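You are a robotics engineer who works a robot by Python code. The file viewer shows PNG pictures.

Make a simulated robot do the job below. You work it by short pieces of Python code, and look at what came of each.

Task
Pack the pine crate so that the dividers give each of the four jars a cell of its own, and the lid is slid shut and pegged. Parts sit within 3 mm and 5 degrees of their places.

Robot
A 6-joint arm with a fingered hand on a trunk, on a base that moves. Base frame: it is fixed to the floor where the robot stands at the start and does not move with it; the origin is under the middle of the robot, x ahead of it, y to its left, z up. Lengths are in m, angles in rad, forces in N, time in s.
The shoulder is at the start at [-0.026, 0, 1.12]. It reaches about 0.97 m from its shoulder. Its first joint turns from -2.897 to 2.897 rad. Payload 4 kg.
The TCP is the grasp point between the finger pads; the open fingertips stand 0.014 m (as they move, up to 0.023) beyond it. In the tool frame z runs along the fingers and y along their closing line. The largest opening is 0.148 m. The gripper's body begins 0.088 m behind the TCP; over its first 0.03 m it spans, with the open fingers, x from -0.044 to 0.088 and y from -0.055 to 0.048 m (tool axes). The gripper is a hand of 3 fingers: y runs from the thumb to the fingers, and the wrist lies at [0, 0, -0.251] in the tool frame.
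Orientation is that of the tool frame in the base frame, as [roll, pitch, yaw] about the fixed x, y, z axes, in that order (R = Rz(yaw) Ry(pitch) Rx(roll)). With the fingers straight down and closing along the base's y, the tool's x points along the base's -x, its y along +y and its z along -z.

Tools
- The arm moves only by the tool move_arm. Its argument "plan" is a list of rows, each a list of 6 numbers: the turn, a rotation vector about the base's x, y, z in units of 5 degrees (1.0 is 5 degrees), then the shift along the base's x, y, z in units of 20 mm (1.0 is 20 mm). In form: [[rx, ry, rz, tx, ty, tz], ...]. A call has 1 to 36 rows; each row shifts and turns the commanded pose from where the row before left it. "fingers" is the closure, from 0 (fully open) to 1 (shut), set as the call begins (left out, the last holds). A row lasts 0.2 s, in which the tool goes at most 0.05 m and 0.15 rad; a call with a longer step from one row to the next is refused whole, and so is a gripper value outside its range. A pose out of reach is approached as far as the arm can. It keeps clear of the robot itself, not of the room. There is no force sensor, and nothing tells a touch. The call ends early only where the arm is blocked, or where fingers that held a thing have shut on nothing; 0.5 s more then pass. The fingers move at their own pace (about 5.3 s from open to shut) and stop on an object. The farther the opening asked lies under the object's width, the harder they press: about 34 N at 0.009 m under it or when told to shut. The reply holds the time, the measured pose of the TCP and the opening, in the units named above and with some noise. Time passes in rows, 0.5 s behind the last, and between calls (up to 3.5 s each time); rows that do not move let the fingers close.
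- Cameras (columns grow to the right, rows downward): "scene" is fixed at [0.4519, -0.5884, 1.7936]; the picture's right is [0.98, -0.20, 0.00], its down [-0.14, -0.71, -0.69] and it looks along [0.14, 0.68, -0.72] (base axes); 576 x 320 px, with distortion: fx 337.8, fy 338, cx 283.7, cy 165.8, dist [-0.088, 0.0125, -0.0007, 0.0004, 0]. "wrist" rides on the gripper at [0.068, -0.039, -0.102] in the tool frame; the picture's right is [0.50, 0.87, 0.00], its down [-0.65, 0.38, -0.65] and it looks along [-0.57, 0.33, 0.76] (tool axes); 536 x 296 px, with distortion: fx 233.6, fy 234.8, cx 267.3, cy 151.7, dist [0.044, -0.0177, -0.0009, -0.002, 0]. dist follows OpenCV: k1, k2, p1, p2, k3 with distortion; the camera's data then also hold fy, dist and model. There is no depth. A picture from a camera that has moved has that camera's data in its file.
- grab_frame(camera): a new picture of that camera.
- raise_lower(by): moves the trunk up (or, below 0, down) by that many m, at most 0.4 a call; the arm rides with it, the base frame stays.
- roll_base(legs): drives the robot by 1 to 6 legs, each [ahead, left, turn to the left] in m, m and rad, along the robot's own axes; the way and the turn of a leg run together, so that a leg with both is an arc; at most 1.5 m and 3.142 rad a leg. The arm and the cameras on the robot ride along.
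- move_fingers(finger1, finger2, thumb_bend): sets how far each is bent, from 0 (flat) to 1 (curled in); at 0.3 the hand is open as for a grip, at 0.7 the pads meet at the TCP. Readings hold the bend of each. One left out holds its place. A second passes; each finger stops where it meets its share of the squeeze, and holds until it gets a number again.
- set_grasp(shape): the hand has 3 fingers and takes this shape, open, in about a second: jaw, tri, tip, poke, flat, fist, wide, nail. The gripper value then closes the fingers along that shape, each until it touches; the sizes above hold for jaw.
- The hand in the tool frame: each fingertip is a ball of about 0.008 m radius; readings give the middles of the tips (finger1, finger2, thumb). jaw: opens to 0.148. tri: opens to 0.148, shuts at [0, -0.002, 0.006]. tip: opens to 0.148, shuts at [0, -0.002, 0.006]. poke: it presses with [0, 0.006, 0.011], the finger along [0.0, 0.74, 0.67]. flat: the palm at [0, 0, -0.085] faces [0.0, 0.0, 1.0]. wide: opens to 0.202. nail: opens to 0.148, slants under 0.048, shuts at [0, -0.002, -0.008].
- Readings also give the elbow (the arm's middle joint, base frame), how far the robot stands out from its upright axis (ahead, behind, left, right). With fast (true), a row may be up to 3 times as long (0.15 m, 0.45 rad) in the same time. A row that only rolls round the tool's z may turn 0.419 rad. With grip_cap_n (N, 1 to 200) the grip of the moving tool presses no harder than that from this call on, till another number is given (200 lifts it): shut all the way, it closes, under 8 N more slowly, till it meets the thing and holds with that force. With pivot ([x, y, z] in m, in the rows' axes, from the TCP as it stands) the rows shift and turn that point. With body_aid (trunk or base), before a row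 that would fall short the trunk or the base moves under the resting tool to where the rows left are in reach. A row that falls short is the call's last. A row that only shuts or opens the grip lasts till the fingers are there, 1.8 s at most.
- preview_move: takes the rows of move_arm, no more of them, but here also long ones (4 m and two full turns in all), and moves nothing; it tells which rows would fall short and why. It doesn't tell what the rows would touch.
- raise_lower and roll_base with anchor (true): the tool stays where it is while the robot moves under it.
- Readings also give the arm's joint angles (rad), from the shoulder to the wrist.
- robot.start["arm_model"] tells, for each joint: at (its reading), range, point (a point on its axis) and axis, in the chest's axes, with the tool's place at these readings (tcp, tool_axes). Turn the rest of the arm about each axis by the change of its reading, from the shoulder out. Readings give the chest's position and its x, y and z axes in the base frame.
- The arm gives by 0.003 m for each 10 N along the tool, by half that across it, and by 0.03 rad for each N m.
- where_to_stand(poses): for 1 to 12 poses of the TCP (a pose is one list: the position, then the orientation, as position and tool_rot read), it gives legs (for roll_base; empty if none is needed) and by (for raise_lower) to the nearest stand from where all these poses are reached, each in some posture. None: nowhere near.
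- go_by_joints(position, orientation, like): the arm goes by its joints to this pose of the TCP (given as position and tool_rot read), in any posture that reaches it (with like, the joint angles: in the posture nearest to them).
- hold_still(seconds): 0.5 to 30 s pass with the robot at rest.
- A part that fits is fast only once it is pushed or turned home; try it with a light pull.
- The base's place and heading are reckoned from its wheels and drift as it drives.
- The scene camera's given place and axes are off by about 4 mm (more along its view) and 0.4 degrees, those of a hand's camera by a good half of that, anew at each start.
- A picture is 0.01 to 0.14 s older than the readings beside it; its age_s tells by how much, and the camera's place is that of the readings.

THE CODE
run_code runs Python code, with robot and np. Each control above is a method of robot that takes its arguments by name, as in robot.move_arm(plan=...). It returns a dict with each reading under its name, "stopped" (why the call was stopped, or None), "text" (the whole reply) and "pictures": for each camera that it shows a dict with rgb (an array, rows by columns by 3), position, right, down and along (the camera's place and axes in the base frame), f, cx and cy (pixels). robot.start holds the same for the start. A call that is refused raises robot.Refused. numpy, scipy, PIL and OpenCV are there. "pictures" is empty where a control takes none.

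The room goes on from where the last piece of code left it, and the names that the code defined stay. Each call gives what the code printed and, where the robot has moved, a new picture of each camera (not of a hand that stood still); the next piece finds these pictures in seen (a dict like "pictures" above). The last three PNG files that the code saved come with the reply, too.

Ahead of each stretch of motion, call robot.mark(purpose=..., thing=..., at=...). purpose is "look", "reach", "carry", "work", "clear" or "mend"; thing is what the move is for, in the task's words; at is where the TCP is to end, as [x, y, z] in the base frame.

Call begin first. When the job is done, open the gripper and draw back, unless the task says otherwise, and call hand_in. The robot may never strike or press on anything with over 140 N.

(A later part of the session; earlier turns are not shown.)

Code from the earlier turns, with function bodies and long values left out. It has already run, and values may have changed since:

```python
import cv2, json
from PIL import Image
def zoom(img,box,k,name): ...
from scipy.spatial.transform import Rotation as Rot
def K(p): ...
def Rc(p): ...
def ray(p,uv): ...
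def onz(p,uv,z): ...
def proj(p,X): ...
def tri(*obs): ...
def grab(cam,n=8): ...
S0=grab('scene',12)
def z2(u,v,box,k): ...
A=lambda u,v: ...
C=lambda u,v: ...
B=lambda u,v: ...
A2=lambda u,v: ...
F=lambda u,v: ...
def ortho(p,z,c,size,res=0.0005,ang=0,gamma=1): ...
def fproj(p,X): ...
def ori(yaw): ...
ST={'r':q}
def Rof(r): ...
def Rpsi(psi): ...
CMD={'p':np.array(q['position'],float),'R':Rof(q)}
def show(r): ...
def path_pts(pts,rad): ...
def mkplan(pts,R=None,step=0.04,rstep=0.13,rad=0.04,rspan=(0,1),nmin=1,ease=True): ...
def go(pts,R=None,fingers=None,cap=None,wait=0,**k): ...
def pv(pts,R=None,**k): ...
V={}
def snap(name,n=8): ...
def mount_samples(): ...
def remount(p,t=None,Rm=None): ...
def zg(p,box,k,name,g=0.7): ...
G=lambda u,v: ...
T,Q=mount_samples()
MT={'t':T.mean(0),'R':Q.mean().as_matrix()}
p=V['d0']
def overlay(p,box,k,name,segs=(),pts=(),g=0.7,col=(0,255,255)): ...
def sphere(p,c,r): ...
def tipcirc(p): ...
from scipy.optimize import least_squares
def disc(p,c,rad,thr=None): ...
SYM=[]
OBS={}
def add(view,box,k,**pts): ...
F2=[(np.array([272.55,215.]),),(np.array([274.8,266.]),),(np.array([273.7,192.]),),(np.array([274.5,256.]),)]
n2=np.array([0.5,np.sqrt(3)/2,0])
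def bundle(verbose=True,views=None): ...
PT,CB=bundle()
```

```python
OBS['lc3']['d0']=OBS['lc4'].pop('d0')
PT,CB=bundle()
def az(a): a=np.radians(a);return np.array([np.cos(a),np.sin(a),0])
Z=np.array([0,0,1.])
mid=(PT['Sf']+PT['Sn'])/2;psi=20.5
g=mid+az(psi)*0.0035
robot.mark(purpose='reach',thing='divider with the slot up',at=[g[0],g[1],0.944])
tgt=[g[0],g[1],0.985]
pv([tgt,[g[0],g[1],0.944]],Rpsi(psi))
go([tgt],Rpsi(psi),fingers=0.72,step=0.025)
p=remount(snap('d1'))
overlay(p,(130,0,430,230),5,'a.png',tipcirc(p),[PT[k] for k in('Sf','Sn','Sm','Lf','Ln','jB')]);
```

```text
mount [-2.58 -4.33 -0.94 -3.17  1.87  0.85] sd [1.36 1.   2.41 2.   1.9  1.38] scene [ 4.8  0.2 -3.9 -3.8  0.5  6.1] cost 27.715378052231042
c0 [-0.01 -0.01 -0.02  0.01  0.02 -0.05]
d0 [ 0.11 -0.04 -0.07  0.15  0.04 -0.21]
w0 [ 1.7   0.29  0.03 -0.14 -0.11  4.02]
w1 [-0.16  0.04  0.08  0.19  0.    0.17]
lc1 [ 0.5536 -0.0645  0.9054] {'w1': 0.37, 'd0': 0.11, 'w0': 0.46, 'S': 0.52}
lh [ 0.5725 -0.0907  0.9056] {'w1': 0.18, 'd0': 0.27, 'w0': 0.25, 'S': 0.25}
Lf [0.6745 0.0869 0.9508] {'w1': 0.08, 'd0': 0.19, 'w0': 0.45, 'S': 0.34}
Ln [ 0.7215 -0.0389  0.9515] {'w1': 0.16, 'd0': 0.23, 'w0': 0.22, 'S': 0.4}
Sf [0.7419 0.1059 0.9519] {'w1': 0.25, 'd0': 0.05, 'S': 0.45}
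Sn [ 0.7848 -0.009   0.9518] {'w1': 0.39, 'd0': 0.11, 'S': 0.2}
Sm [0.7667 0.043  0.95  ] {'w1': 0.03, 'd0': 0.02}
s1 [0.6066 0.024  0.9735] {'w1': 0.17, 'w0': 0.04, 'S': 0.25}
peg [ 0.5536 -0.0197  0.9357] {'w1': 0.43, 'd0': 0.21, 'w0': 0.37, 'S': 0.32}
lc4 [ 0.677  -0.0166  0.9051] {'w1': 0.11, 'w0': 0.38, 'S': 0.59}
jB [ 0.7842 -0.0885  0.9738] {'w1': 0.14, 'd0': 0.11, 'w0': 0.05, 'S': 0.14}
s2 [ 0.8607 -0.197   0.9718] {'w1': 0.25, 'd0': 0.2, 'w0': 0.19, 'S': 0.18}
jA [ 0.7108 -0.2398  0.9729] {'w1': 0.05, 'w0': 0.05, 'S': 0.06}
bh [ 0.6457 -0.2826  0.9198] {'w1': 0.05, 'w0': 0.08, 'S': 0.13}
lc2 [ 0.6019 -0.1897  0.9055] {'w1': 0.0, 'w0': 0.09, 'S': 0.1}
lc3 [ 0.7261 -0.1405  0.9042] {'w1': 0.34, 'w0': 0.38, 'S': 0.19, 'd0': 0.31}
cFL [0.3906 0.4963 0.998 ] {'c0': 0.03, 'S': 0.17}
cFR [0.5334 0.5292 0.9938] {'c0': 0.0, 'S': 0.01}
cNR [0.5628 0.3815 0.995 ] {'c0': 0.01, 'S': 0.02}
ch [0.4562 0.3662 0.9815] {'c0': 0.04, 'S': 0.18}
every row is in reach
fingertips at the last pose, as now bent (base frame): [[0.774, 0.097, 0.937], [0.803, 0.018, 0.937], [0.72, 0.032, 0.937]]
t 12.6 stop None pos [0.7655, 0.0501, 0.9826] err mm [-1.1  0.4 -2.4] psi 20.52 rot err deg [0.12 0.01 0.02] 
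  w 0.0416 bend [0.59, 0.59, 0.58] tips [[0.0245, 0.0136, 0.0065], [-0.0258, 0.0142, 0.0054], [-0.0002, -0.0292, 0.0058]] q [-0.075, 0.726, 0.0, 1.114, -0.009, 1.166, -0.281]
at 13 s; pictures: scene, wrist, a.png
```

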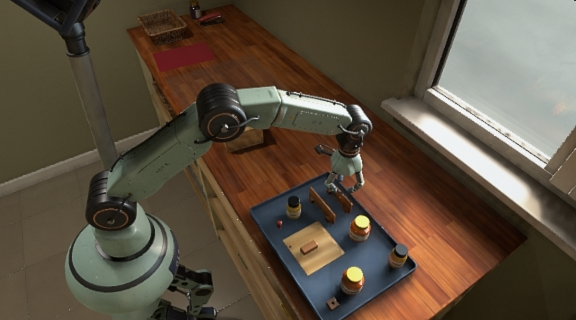

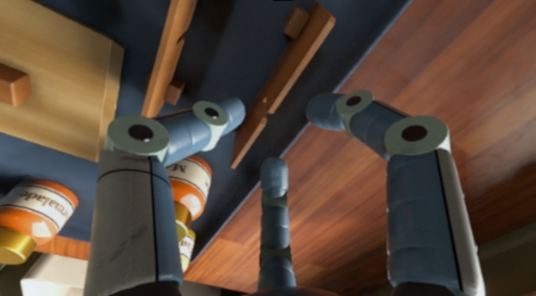

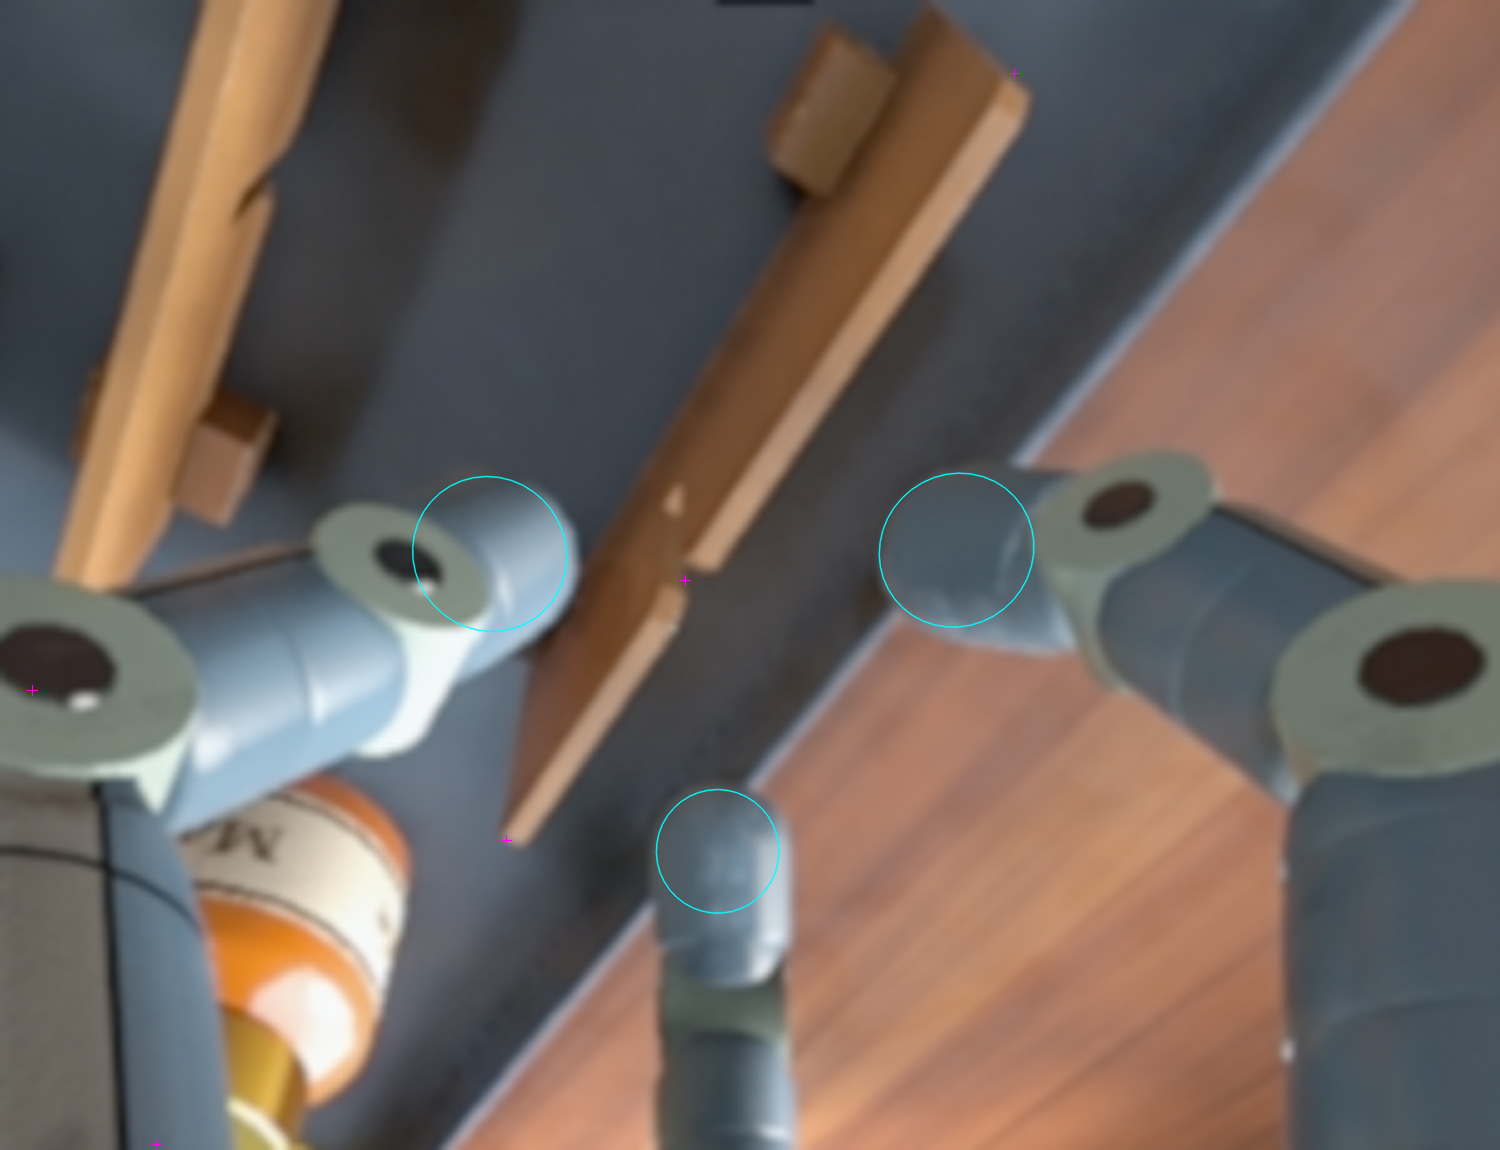

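```python
p=V['d1']
zg(p,(220,0,345,180),8,'a.png',0.75)
zg(p,(0,0,200,290),5,'b.png',0.75)
Image.fromarray(ortho(p,0.952,mid[:2],(0.16,0.16),0.00016,np.radians(20.5),0.7)).save('c.png')
```

```text
at 13 s; pictures: a.png, b.png, c.png
```

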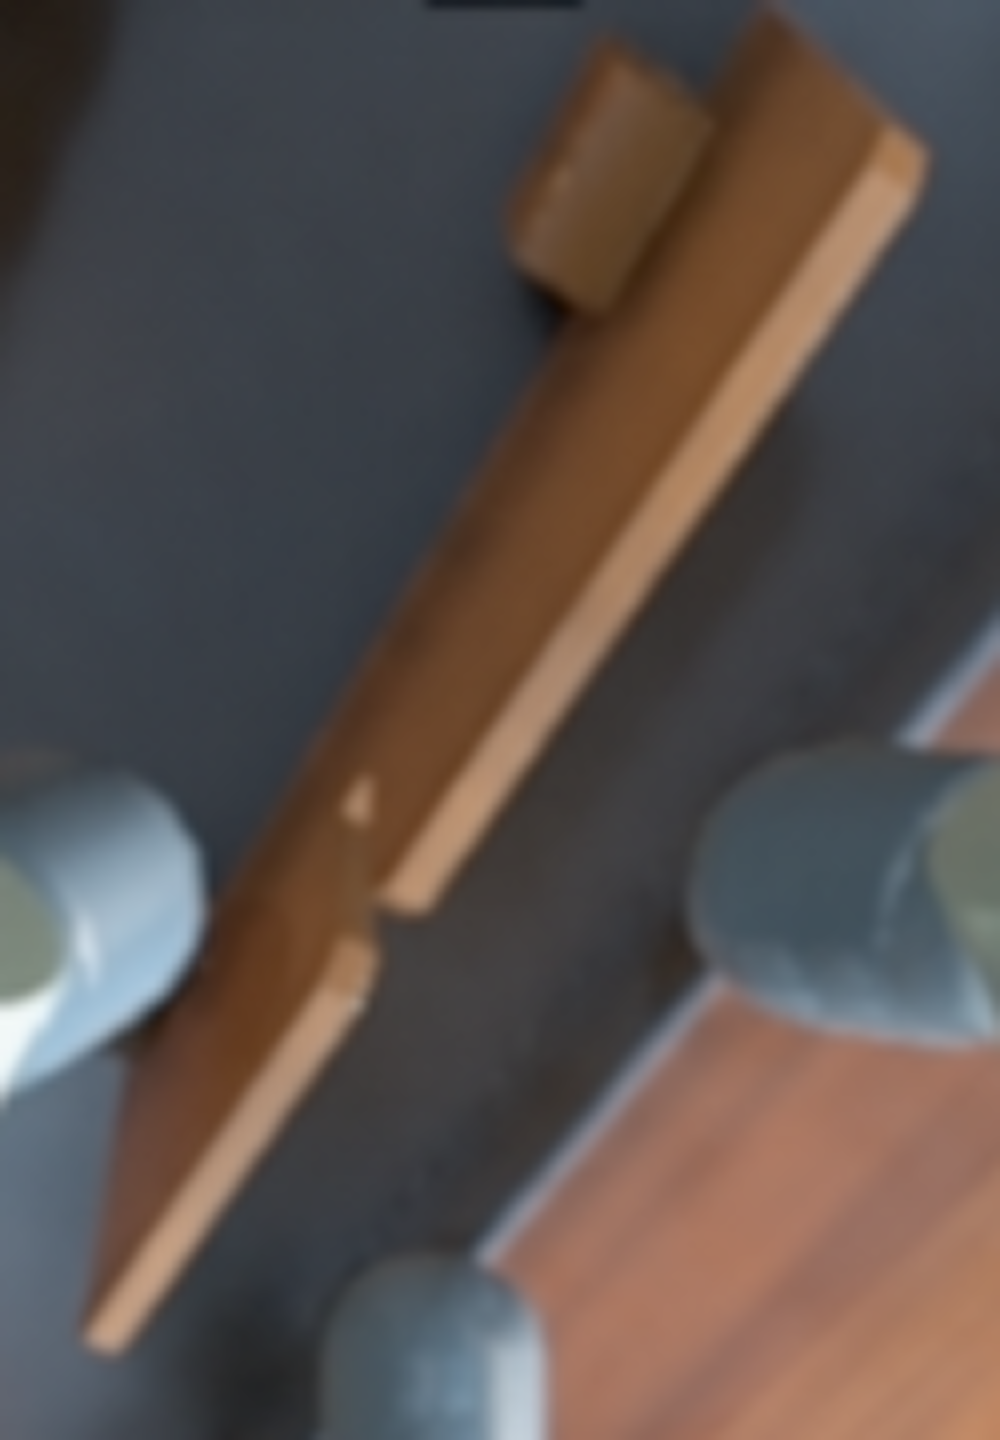

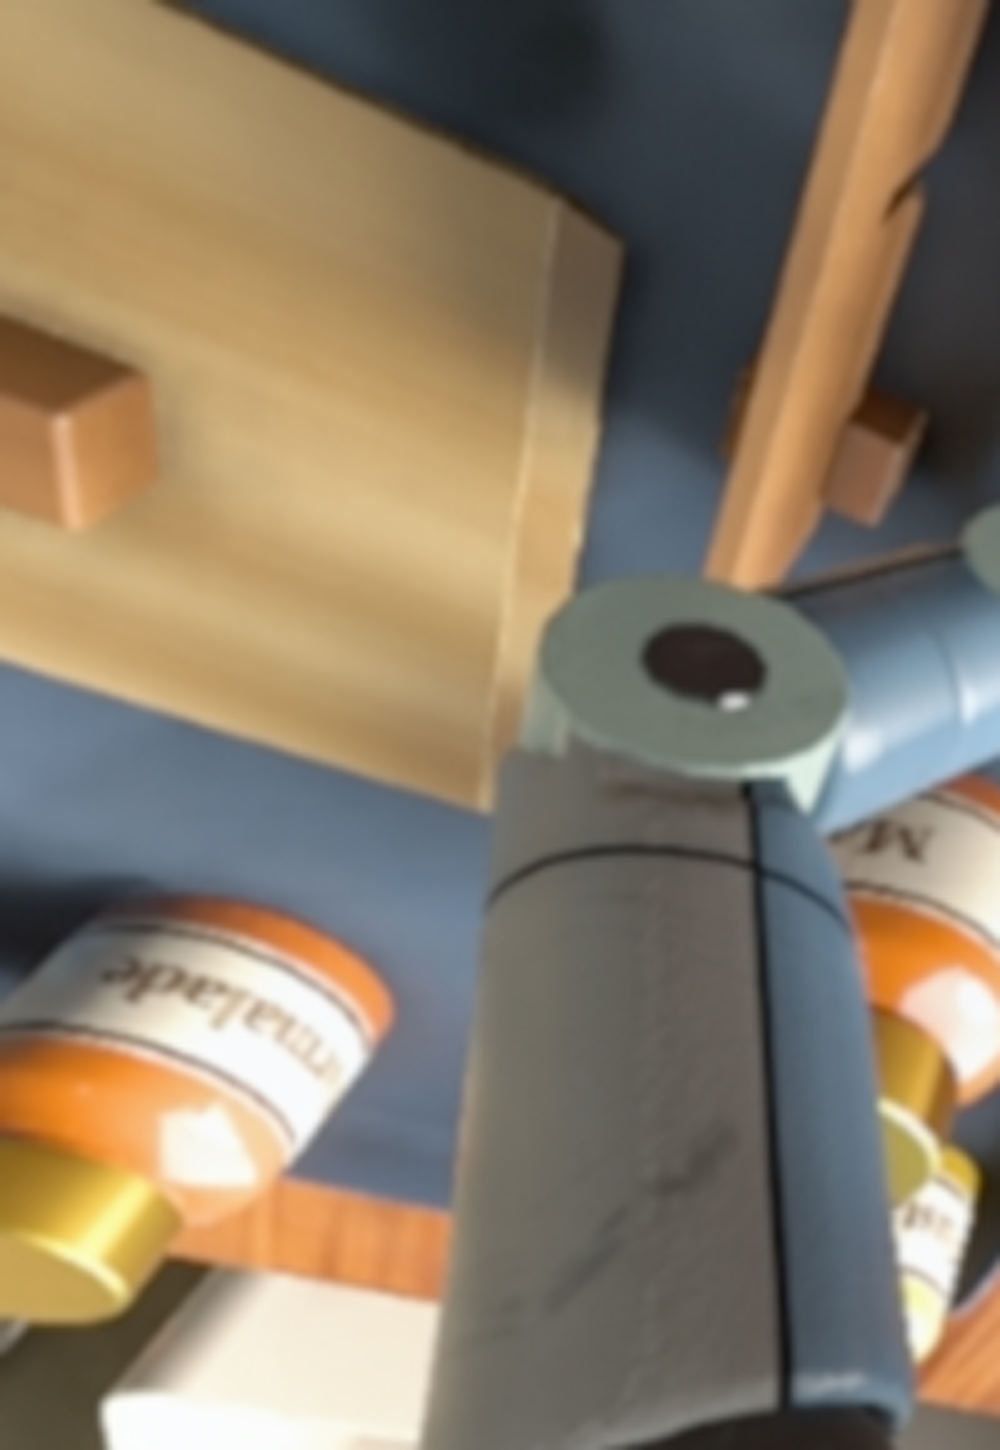

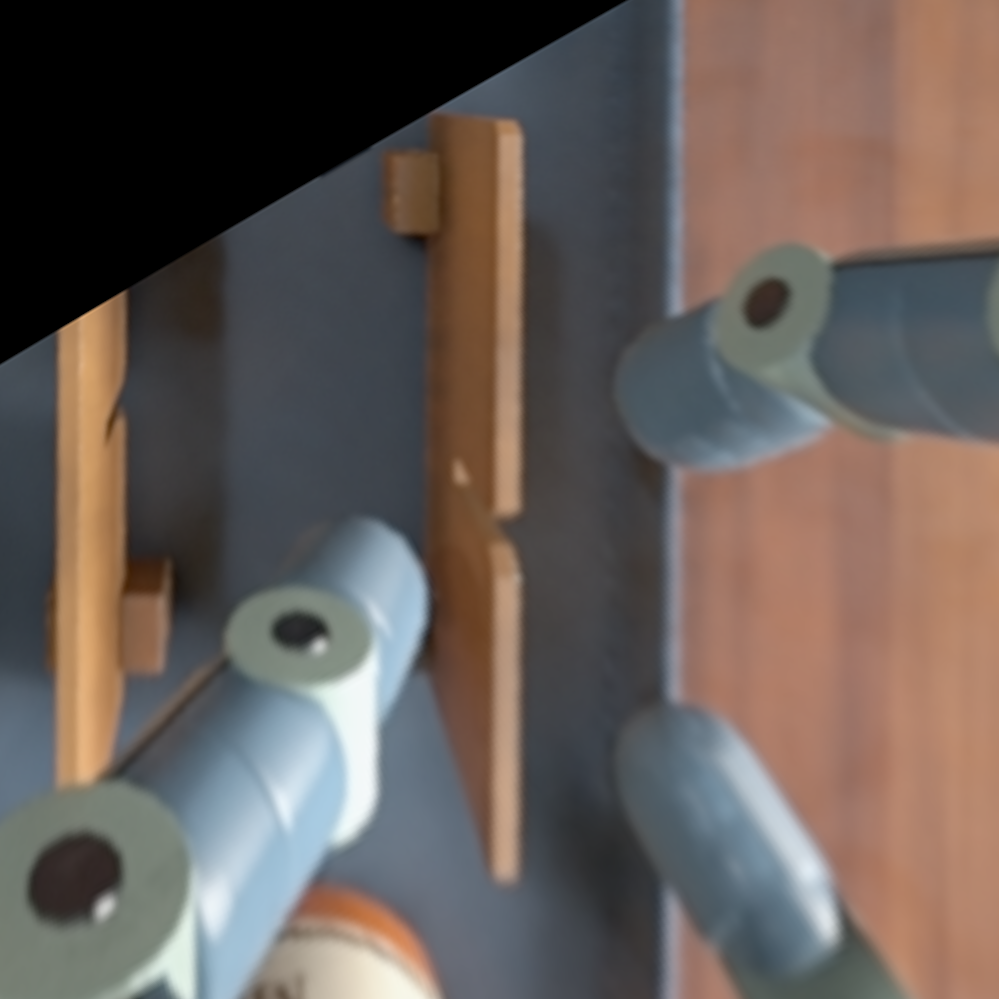

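```python
add('d1',(220,0),8,Sf=(900,170),Sn=(98,1351),Sm=(375,950),Sb=(358,803))
add('d0',(180,55),9,Sb=(753,859))
add('d1',(0,0),5,lc4=(623,243))
PT,CB=bundle(False)
p=V['d1'];zt=(PT['Sf'][2]+PT['Sn'][2])/2
a=onz(p,z2(892,183,(220,0),8),zt);b=onz(p,z2(98,1351,(220,0),8),zt);m=onz(p,z2(375,950,(220,0),8),zt)
psi=np.degrees(np.arctan2(*(a-b)[1::-1]))-90;mid=(a+b)/2
print(zt,a,b,m,psi,np.linalg.norm(a-b),np.linalg.norm(m-mid),PT['Sb'])
def err(): return np.array(ST['r']['position'])-CMD['p']
g=m+az(psi+90)*0.0054+az(psi)*0.003;g[2]=zt-0.008
go([g-err()],Rpsi(psi),fingers=0.78,step=0.015)
go([CMD['p']],fingers=1.0,wait=1)
p=remount(snap('d2'));overlay(p,(180,0,400,230),5,'a.png',tipcirc(p),[a,b,m]);
```

```text
mount [-0.09 -5.32 -0.31 -3.09  1.06  0.57] sd [1.17 0.93 2.34 1.95 1.65 1.39] scene [ 3.  -1.3 -0.9 -6.   0.3  6.4] cost 37.359194207290244
0.9487305992721071 [0.7434 0.1054 0.9487] [ 0.7854 -0.0092  0.9487] [0.7665 0.043  0.9487] 20.133580674794658 0.122086825677932 0.005546385293332007 [0.7632 0.0432 0.9269]
t 13.9 stop None pos [0.7695, 0.0477, 0.942] err mm [ 0.9 -1.  -1.1] psi 20.12 rot err deg [-0.02  0.21 -0.01] 
  w 0.0319 bend [0.61, 0.61, 0.61] tips [[0.0211, 0.0118, 0.0061], [-0.0197, 0.0116, 0.0059], [-0.0003, -0.0235, 0.0055]] q [-0.072, 0.782, 0.0, 1.127, -0.009, 1.098, -0.274]
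t 15.7 stop None pos [0.769, 0.0473, 0.9421] err mm [ 0.4 -1.4 -1. ] psi 20.12 rot err deg [-0.02  0.21 -0.01] 
  w 0.0031 bend [0.71, 0.71, 0.68] tips [[0.0064, 0.0034, 0.0052], [-0.0034, 0.004, 0.0034], [-0.0002, -0.0089, 0.0053]] q [-0.072, 0.78, 0.0, 1.129, -0.009, 1.098, -0.274]
at 16 s; pictures: scene, wrist, a.png
```

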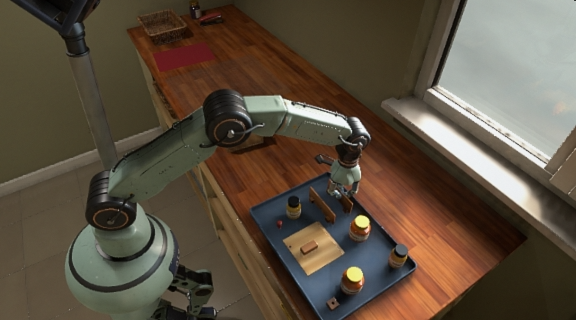

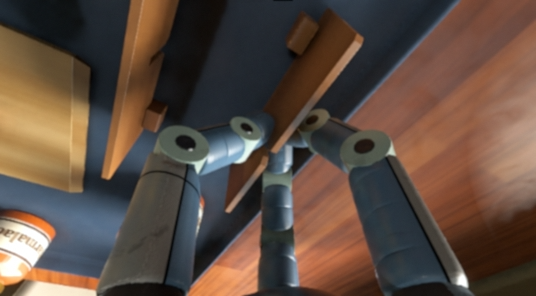

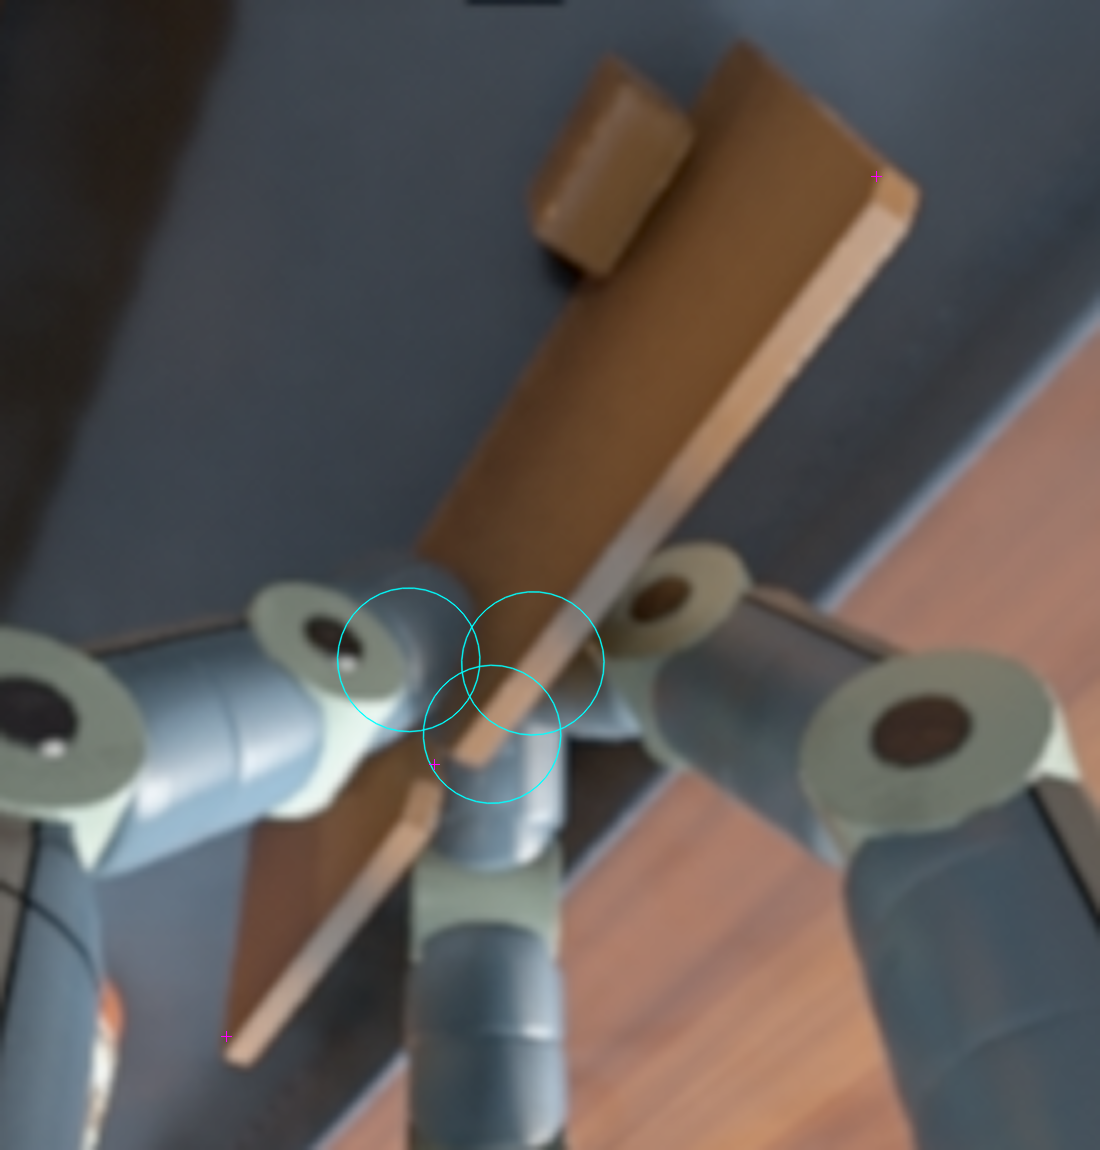

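```python
p=V['c0'];c7=lambda u,v:z2(u,v,(170,0),7)
for k in('cFL','cFR','cNR','ch'):print(k,PT[k])
zc=0.994
FL,FR,NR=[onz(p,c7(*q_),zc) for q_ in[(1418,420),(940,1207),(80,1000)]]
cc=(FL+NR)/2;ca=(np.degrees(np.arctan2(*(FR-FL)[1::-1]))+np.degrees(np.arctan2(*(FR-NR)[1::-1]))-90)/2
print(cc,ca,np.linalg.norm(FR-FL),np.linalg.norm(FR-NR))
tgt=cc+az(ca)*0.003;tgt[2]=1.06
p0=CMD['p'].copy()
way=[p0+[0,0,0.045],p0+[-0.05,0.07,0.13],tgt+[0.03,-0.06,0.015],tgt]
pv(way,Rpsi(ca),step=0.025,rad=0.02,rspan=(0.15,0.9))
robot.mark(purpose='carry',thing='divider with the slot up',at=[tgt[0],tgt[1],0.945])
go(way,Rpsi(ca),step=0.025,rad=0.025,rspan=(0.15,0.9))
p=remount(snap('c1'));zg(p,(120,0,430,250),5,'a.png',0.75)
```

```text
cFL [0.3885 0.495  0.9971]
cFR [0.5315 0.5281 0.9929]
cNR [0.561  0.3802 0.9942]
ch [0.4542 0.3648 0.9807]
[0.4749 0.4384 0.994 ] 11.956815781254114 0.1451581670247717 0.1502963008057398
every row is in reach
fingertips at the last pose, as now bent (base frame): [[0.479, 0.445, 1.054], [0.481, 0.435, 1.055], [0.468, 0.436, 1.054]]
t 19.9 stop stopped in row 20: the held thing left the tool; the commanded pose is now the measured one pos [0.5396, 0.3403, 1.0725] err mm [ 61.7 -98.7  12.5] psi 13.59 rot err deg [ 0.11 -0.24  1.63] 
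  w 0.0003 bend [0.7, 0.71, 0.7] tips [[0.0061, 0.0038, 0.0069], [-0.0052, 0.0028, 0.0057], [0.0, -0.0069, 0.0059]] q [-0.726, 0.37, 0.0, 1.536, -0.105, 1.131, 0.529]
time: 19.9
position: [0.5396, 0.3403, 1.0725]
tool_rot: [3.137, -0.001, 1.808]
grip_width: 0.0003
shape: jaw
bend: [0.7, 0.71, 0.7]
fingertips: [[0.0061, 0.0038, 0.0069], [-0.0052, 0.0028, 0.0057], [0.0, -0.0069, 0.0059]]
joint angles: [-0.726, 0.37, 0.0, 1.536, -0.105, 1.131, 0.529]
elbow: [0.3, 0.1154, 1.4325]
joints allow a turn about the tool's z of: [2.443, -3.491]
trunk travel left (down, up): [-0.27, 0.047]
robot x, y, heading: [0.1487, 0.0011, 0.002]
stands out: [0.443, 0.281, 0.421, 0.26]
chest position: [0.0971, 0.0007, 1.1244]
chest axes: [[0.9905, 0.0016, -0.1372], [-0.0016, 1.0, 0.0], [0.1372, 0.0003, 0.9905]]
stopped in row 20: the held thing left the tool; the commanded pose is now the measured one
at 20 s; pictures: scene, wrist, a.png
```

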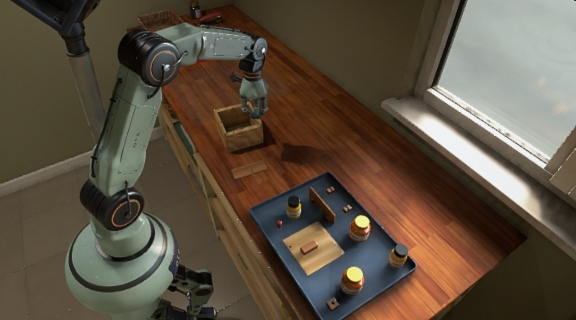

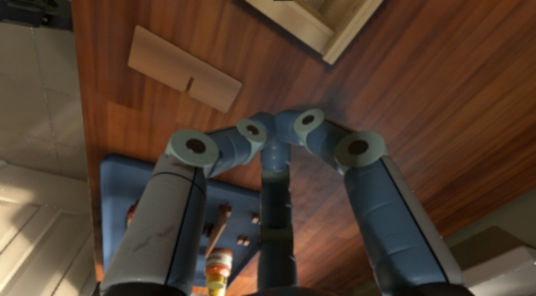

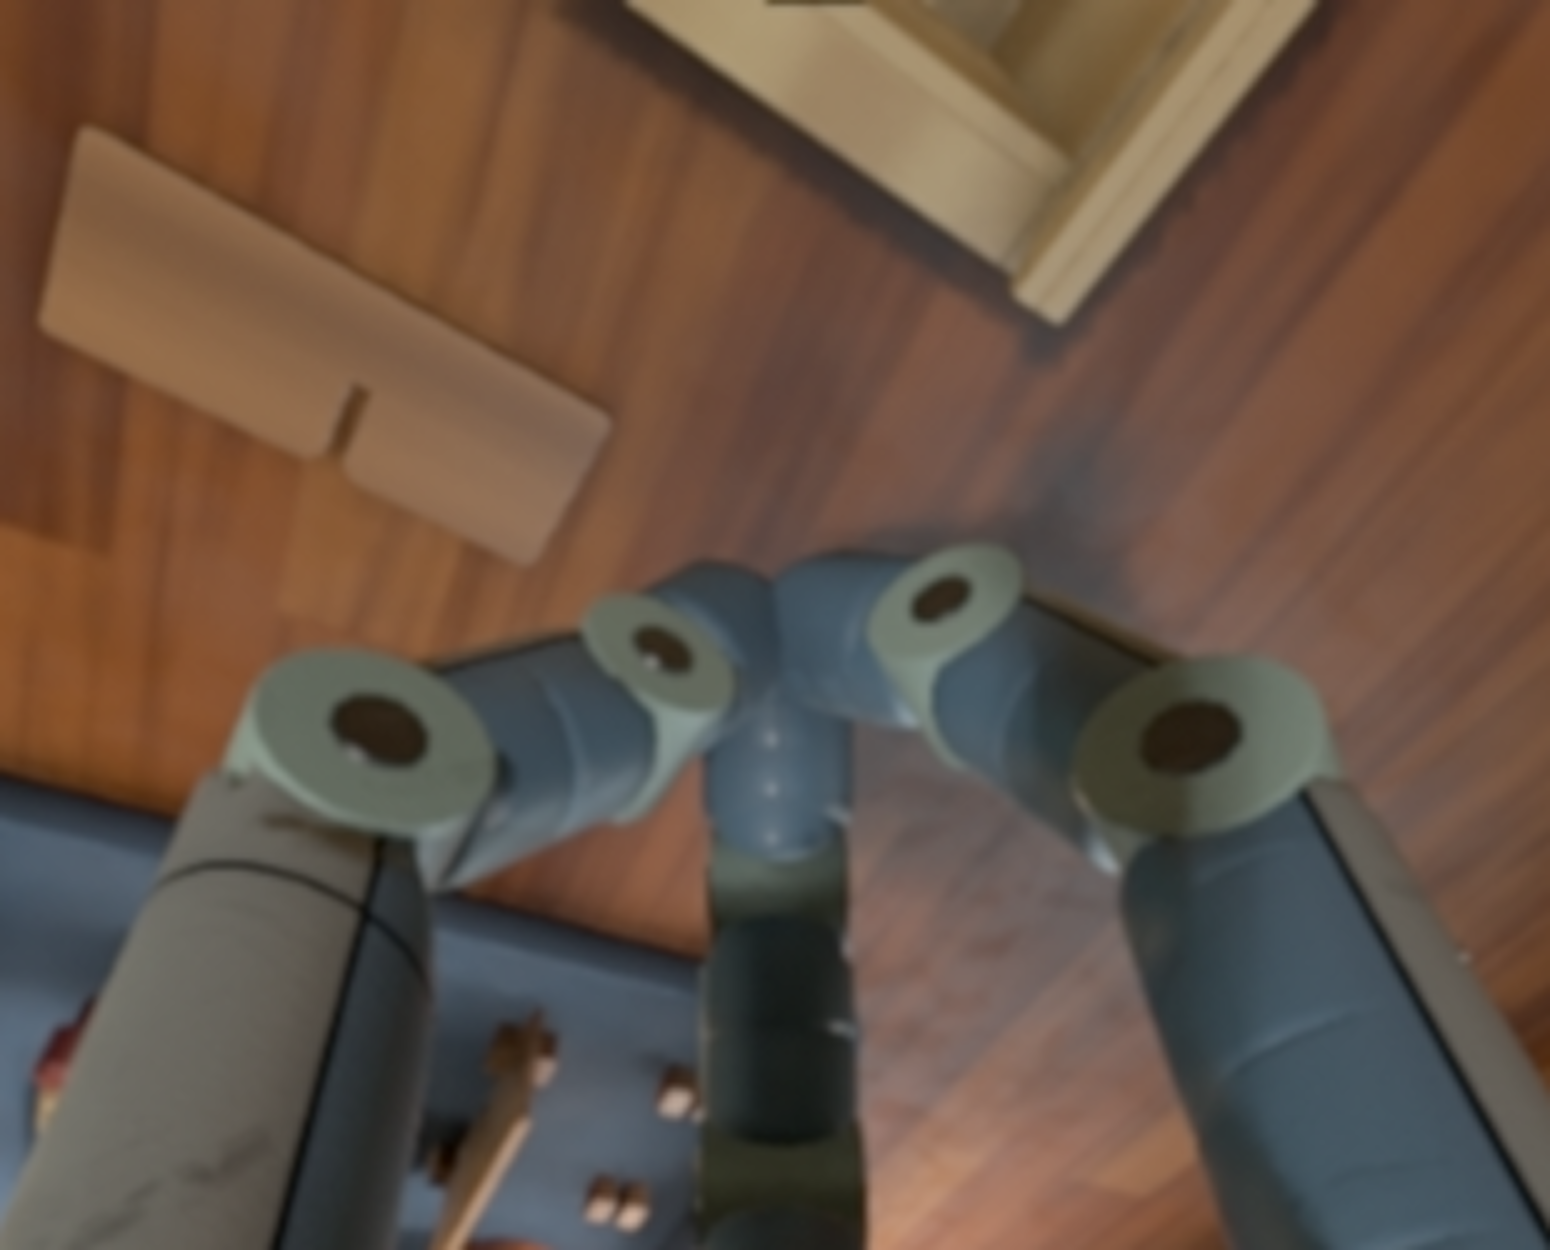

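```python
def sync():
    r=ST['r'];CMD['p']=np.array(r['position'],float);CMD['R']=Rof(r)
sync()
p=V['c1'];S2=grab('scene')
Image.fromarray(ortho(p,0.902,(0.47,0.27),(0.3,0.3),0.00025,np.radians(20),0.7)).save('a.png')
zg(V['d2'],(0,0,200,230),6,'b.png',0.75)
zg(S2,(200,90,420,320),5,'c.png',0.8)
```

```text
at 20 s; pictures: a.png, b.png, c.png
```

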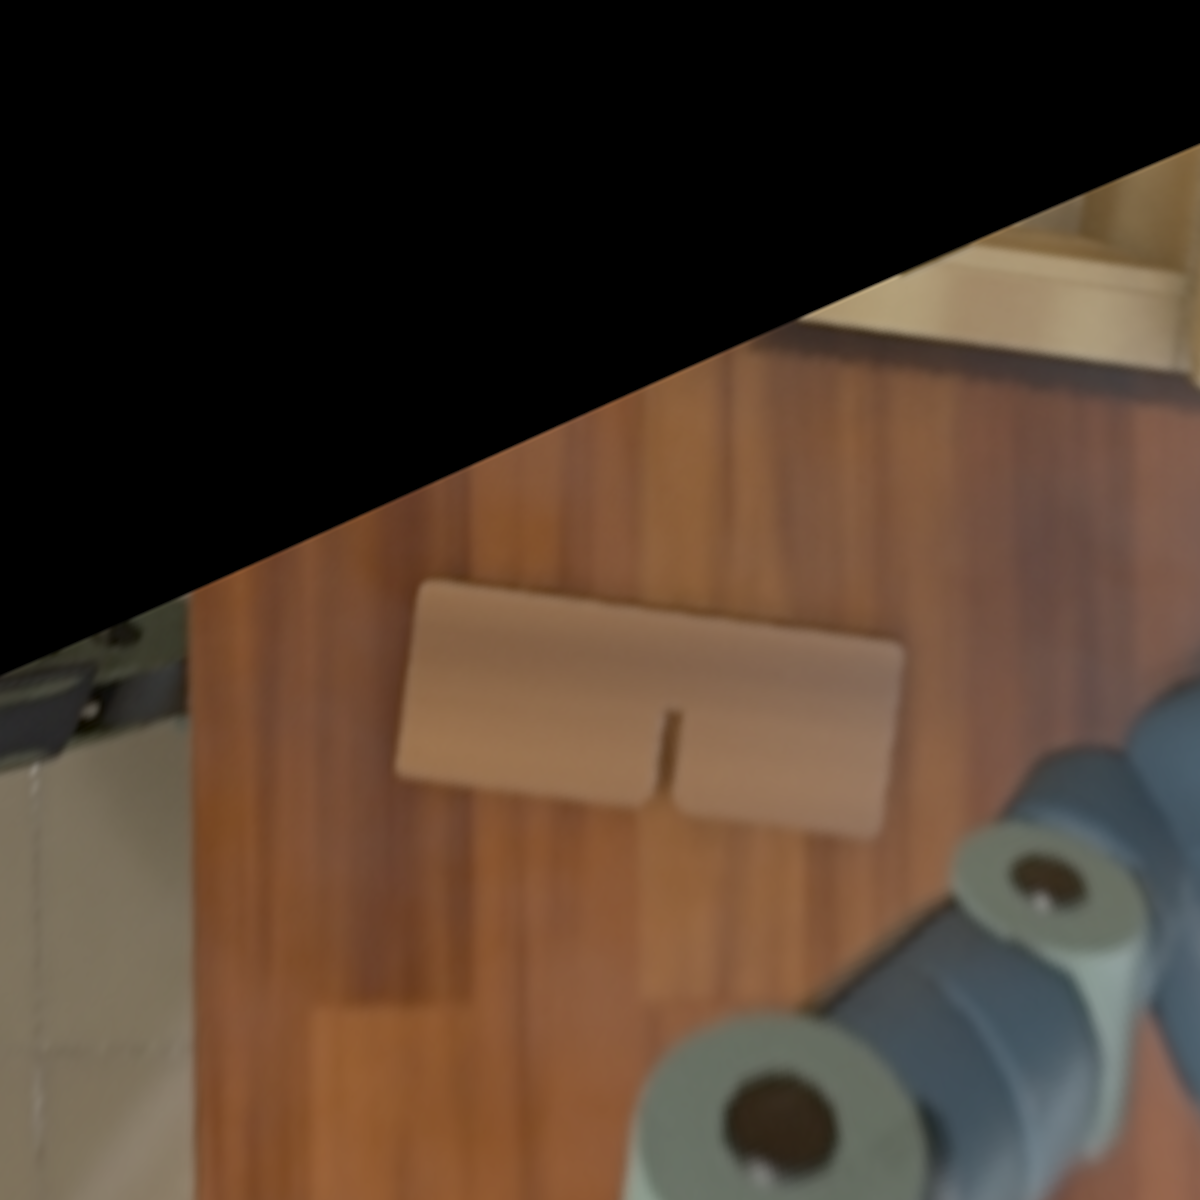

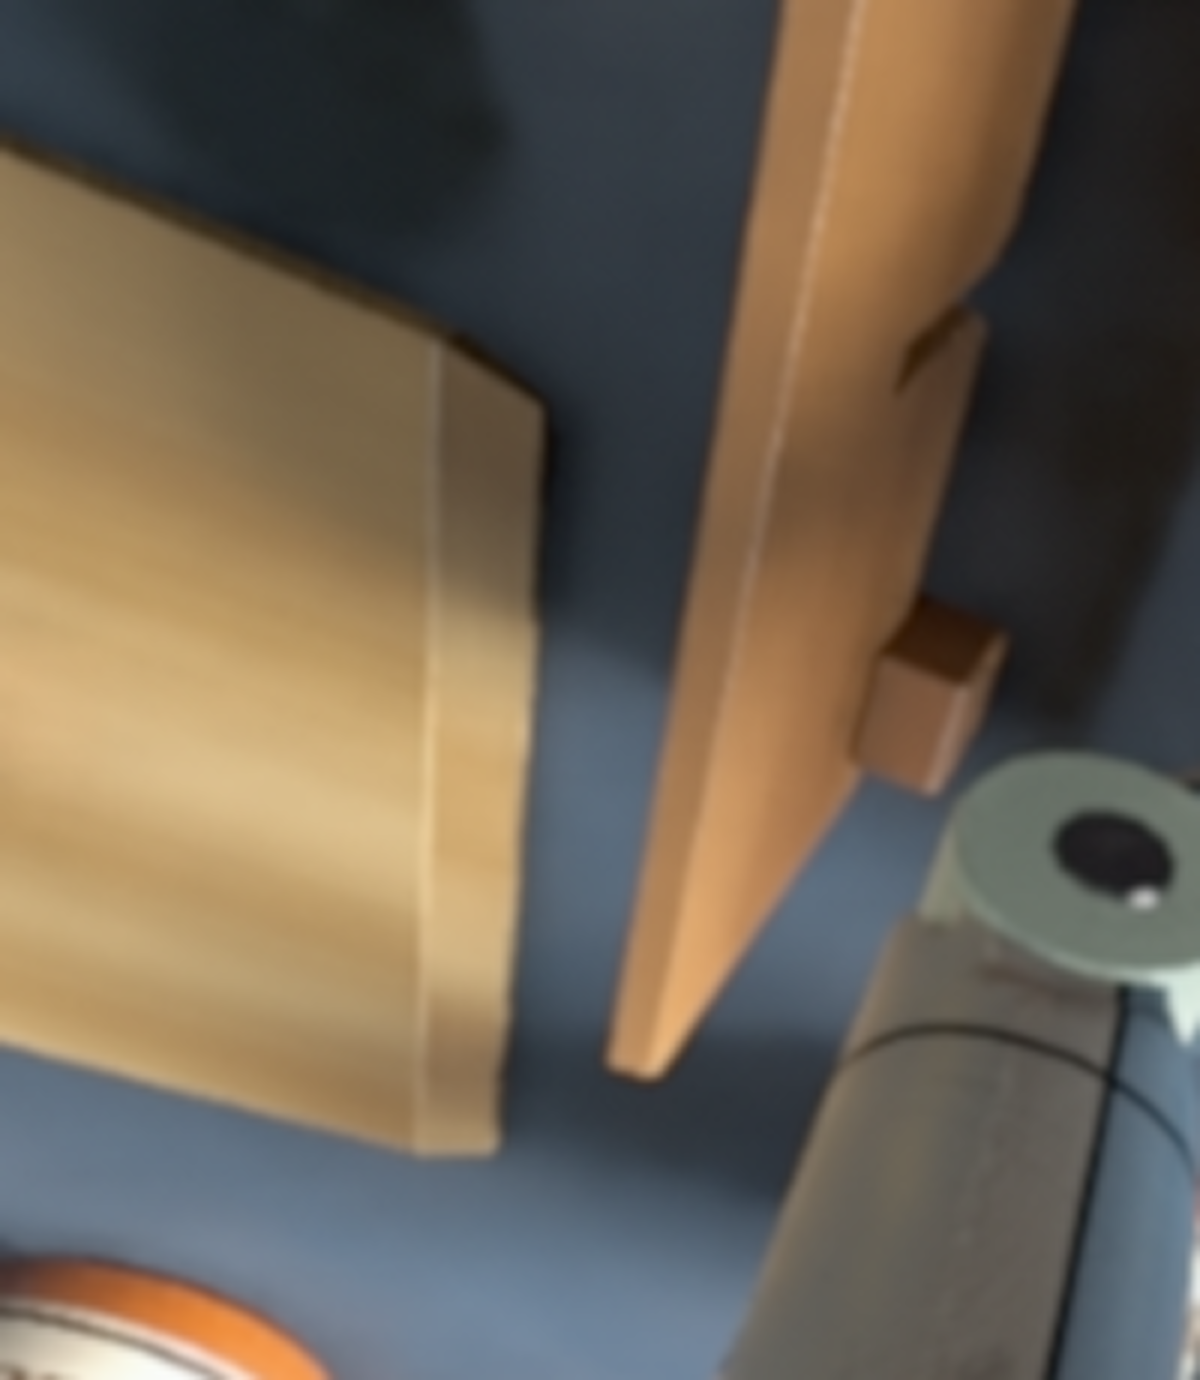

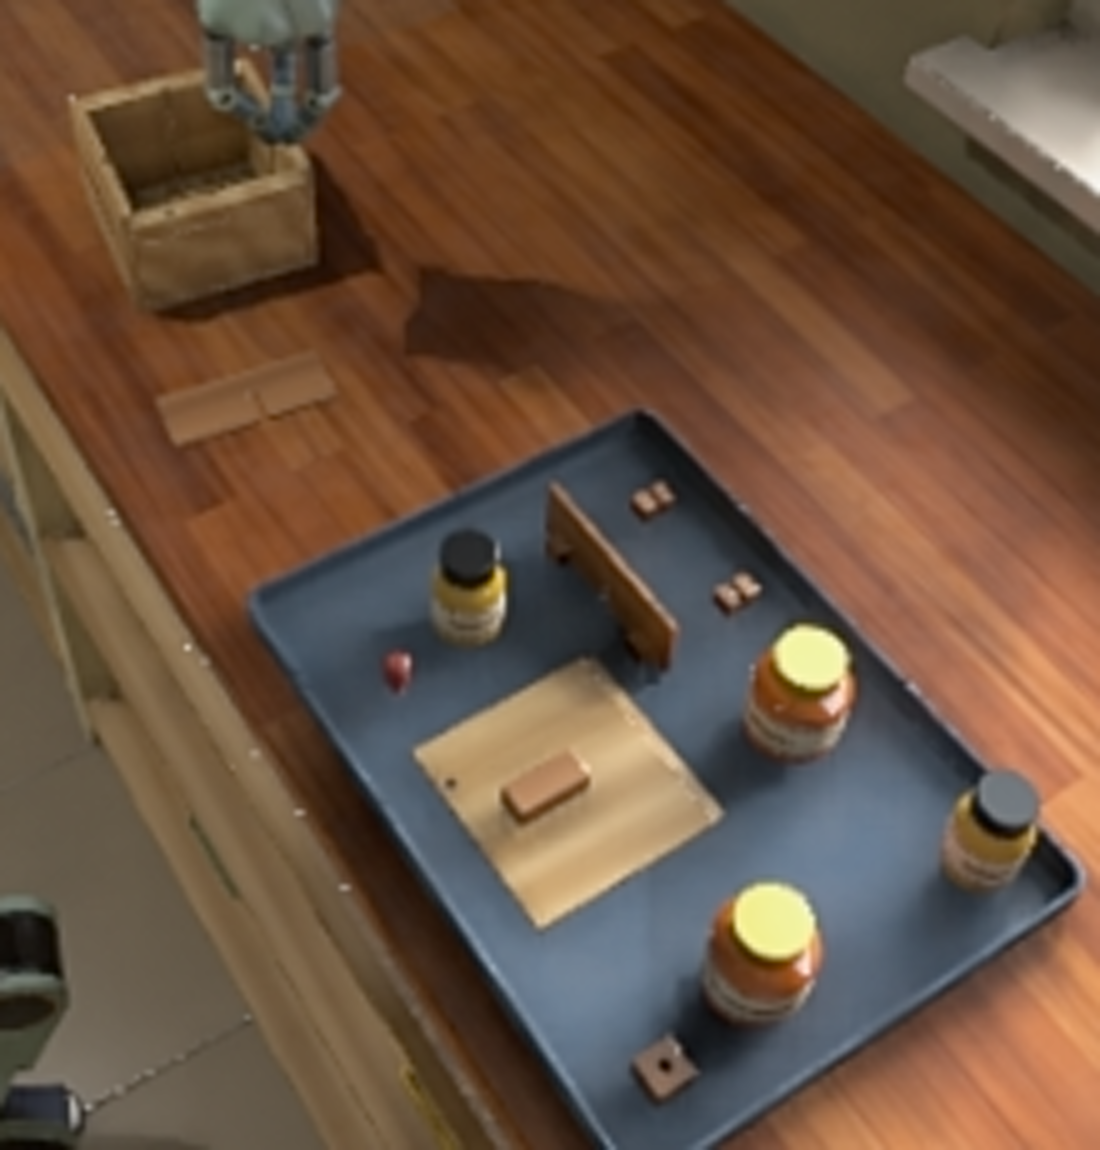

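```python
add('d2',(0,0),6,lc4=(546,405),lc3=(499,1155),Ln=(633,1076))
add('c1',(120,0),5,cNR=(1060,328),cNRi=(1010,295),bA=(80,120),bB=(615,420),bC=(532,570),bD=(36,325),bN=(362,387))
add('c0',(170,0),7,cNRi=(84,962))
add('S',(200,90),5,bA=(158,398),bB=(318,352),bC=(336,395),bD=(176,445))
OBS['Sf'].pop('d1');OBS['Sm'].pop('d1')
PT,CB=bundle()
overlay(V['c0'],(50,20,500,240),3.5,'a.png',tipcirc(V['c0']));overlay(V['c1'],(200,80,360,200),8,'b.png',tipcirc(V['c1']));
zg(V['w0'],(130,0,536,170),4,'c.png',0.6)
```

```text
mount [-0.59 -4.74 -0.29 -3.57 -1.09 -0.47] sd [0.51 0.48 2.32 1.72 1.48 1.28] scene [ 4.6 -0.5 -0.7 -5.8  0.7  6.6] cost 51.32476777703883
c0 [ 0.31 -0.01  0.27 -0.05 -0.24  0.02]
c1 [-0.29  0.03 -0.28 -0.02  0.03  0.11]
d0 [ 1.02 -0.12 -0.02  0.25 -0.21  0.09]
d1 [ 0.07 -0.5   0.14 -0.15  0.    0.13]
d2 [-0.72  0.74 -0.2   0.04  0.07 -0.31]
w0 [ 0.88  0.1  -0.03 -0.19 -0.04  3.76]
w1 [-0.23 -0.02  0.11  0.04  0.04  0.16]
lc1 [ 0.5531 -0.0651  0.9043] {'w1': 0.35, 'd0': 0.06, 'w0': 0.42, 'S': 0.57}
lh [ 0.5721 -0.0914  0.9046] {'w1': 0.09, 'd0': 0.2, 'w0': 0.25, 'S': 0.21}
Lf [0.6745 0.0871 0.9495] {'w1': 0.08, 'd0': 0.28, 'w0': 0.59, 'S': 0.4}
Ln [ 0.7213 -0.0393  0.9509] {'w1': 0.25, 'd0': 0.48, 'w0': 0.13, 'S': 0.26, 'd2': 0.12}
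Sf [0.7422 0.1063 0.9505] {'w1': 0.15, 'd0': 0.08, 'S': 0.47}
Sn [ 0.7852 -0.0092  0.9508] {'w1': 0.31, 'd0': 0.17, 'S': 0.19, 'd1': 0.06}
Sm [0.7671 0.0431 0.9489] {'w1': 0.11, 'd0': 0.05}
s1 [0.6065 0.0239 0.9723] {'w1': 0.22, 'w0': 0.06, 'S': 0.27}
peg [ 0.5531 -0.02    0.9345] {'w1': 0.59, 'd0': 0.29, 'w0': 0.44, 'S': 0.23}
lc4 [ 0.6785 -0.0184  0.9046] {'w1': 0.72, 'w0': 0.99, 'S': 0.73, 'd1': 0.1, 'd2': 0.38}
jB [ 0.7847 -0.089   0.9732] {'w1': 0.14, 'd0': 0.1, 'w0': 0.07, 'S': 0.15}
s2 [ 0.8615 -0.1978  0.9716] {'w1': 0.3, 'd0': 0.29, 'w0': 0.2, 'S': 0.12}
jA [ 0.7113 -0.2407  0.972 ] {'w1': 0.01, 'w0': 0.02, 'S': 0.03}
bh [ 0.646  -0.2838  0.9187] {'w1': 0.05, 'w0': 0.05, 'S': 0.12}
lc2 [ 0.602  -0.1906  0.9043] {'w1': 0.01, 'w0': 0.1, 'S': 0.1}
lc3 [ 0.7264 -0.1413  0.9032] {'w1': 0.38, 'w0': 0.4, 'S': 0.17, 'd0': 0.24, 'd2': 0.08}
cFL [0.3897 0.4949 0.9982] {'c0': 0.03, 'S': 0.17}
cFR [0.5326 0.5284 0.9938] {'c0': 0.01, 'S': 0.02}
cNR [0.5636 0.3807 0.994 ] {'c0': 0.28, 'S': 0.44, 'c1': 0.21}
ch [0.4554 0.3652 0.9815] {'c0': 0.04, 'S': 0.18}
Sb [0.7655 0.0411 0.9252] {'d1': 0.15, 'd0': 0.28}
cNRi [0.5531 0.3788 0.9966] {'c1': 0.07, 'c0': 0.11}
bA [0.4262 0.2579 0.9009] {'c1': 0.09, 'S': 0.56}
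bB [0.5471 0.2832 0.8986] {'c1': 0.12, 'S': 0.44}
bC [0.5571 0.2361 0.9013] {'c1': 0.17, 'S': 0.64}
bD [0.4366 0.2099 0.9011] {'c1': 0.01, 'S': 0.05}
at 20 s; pictures: a.png, b.png, c.png
```

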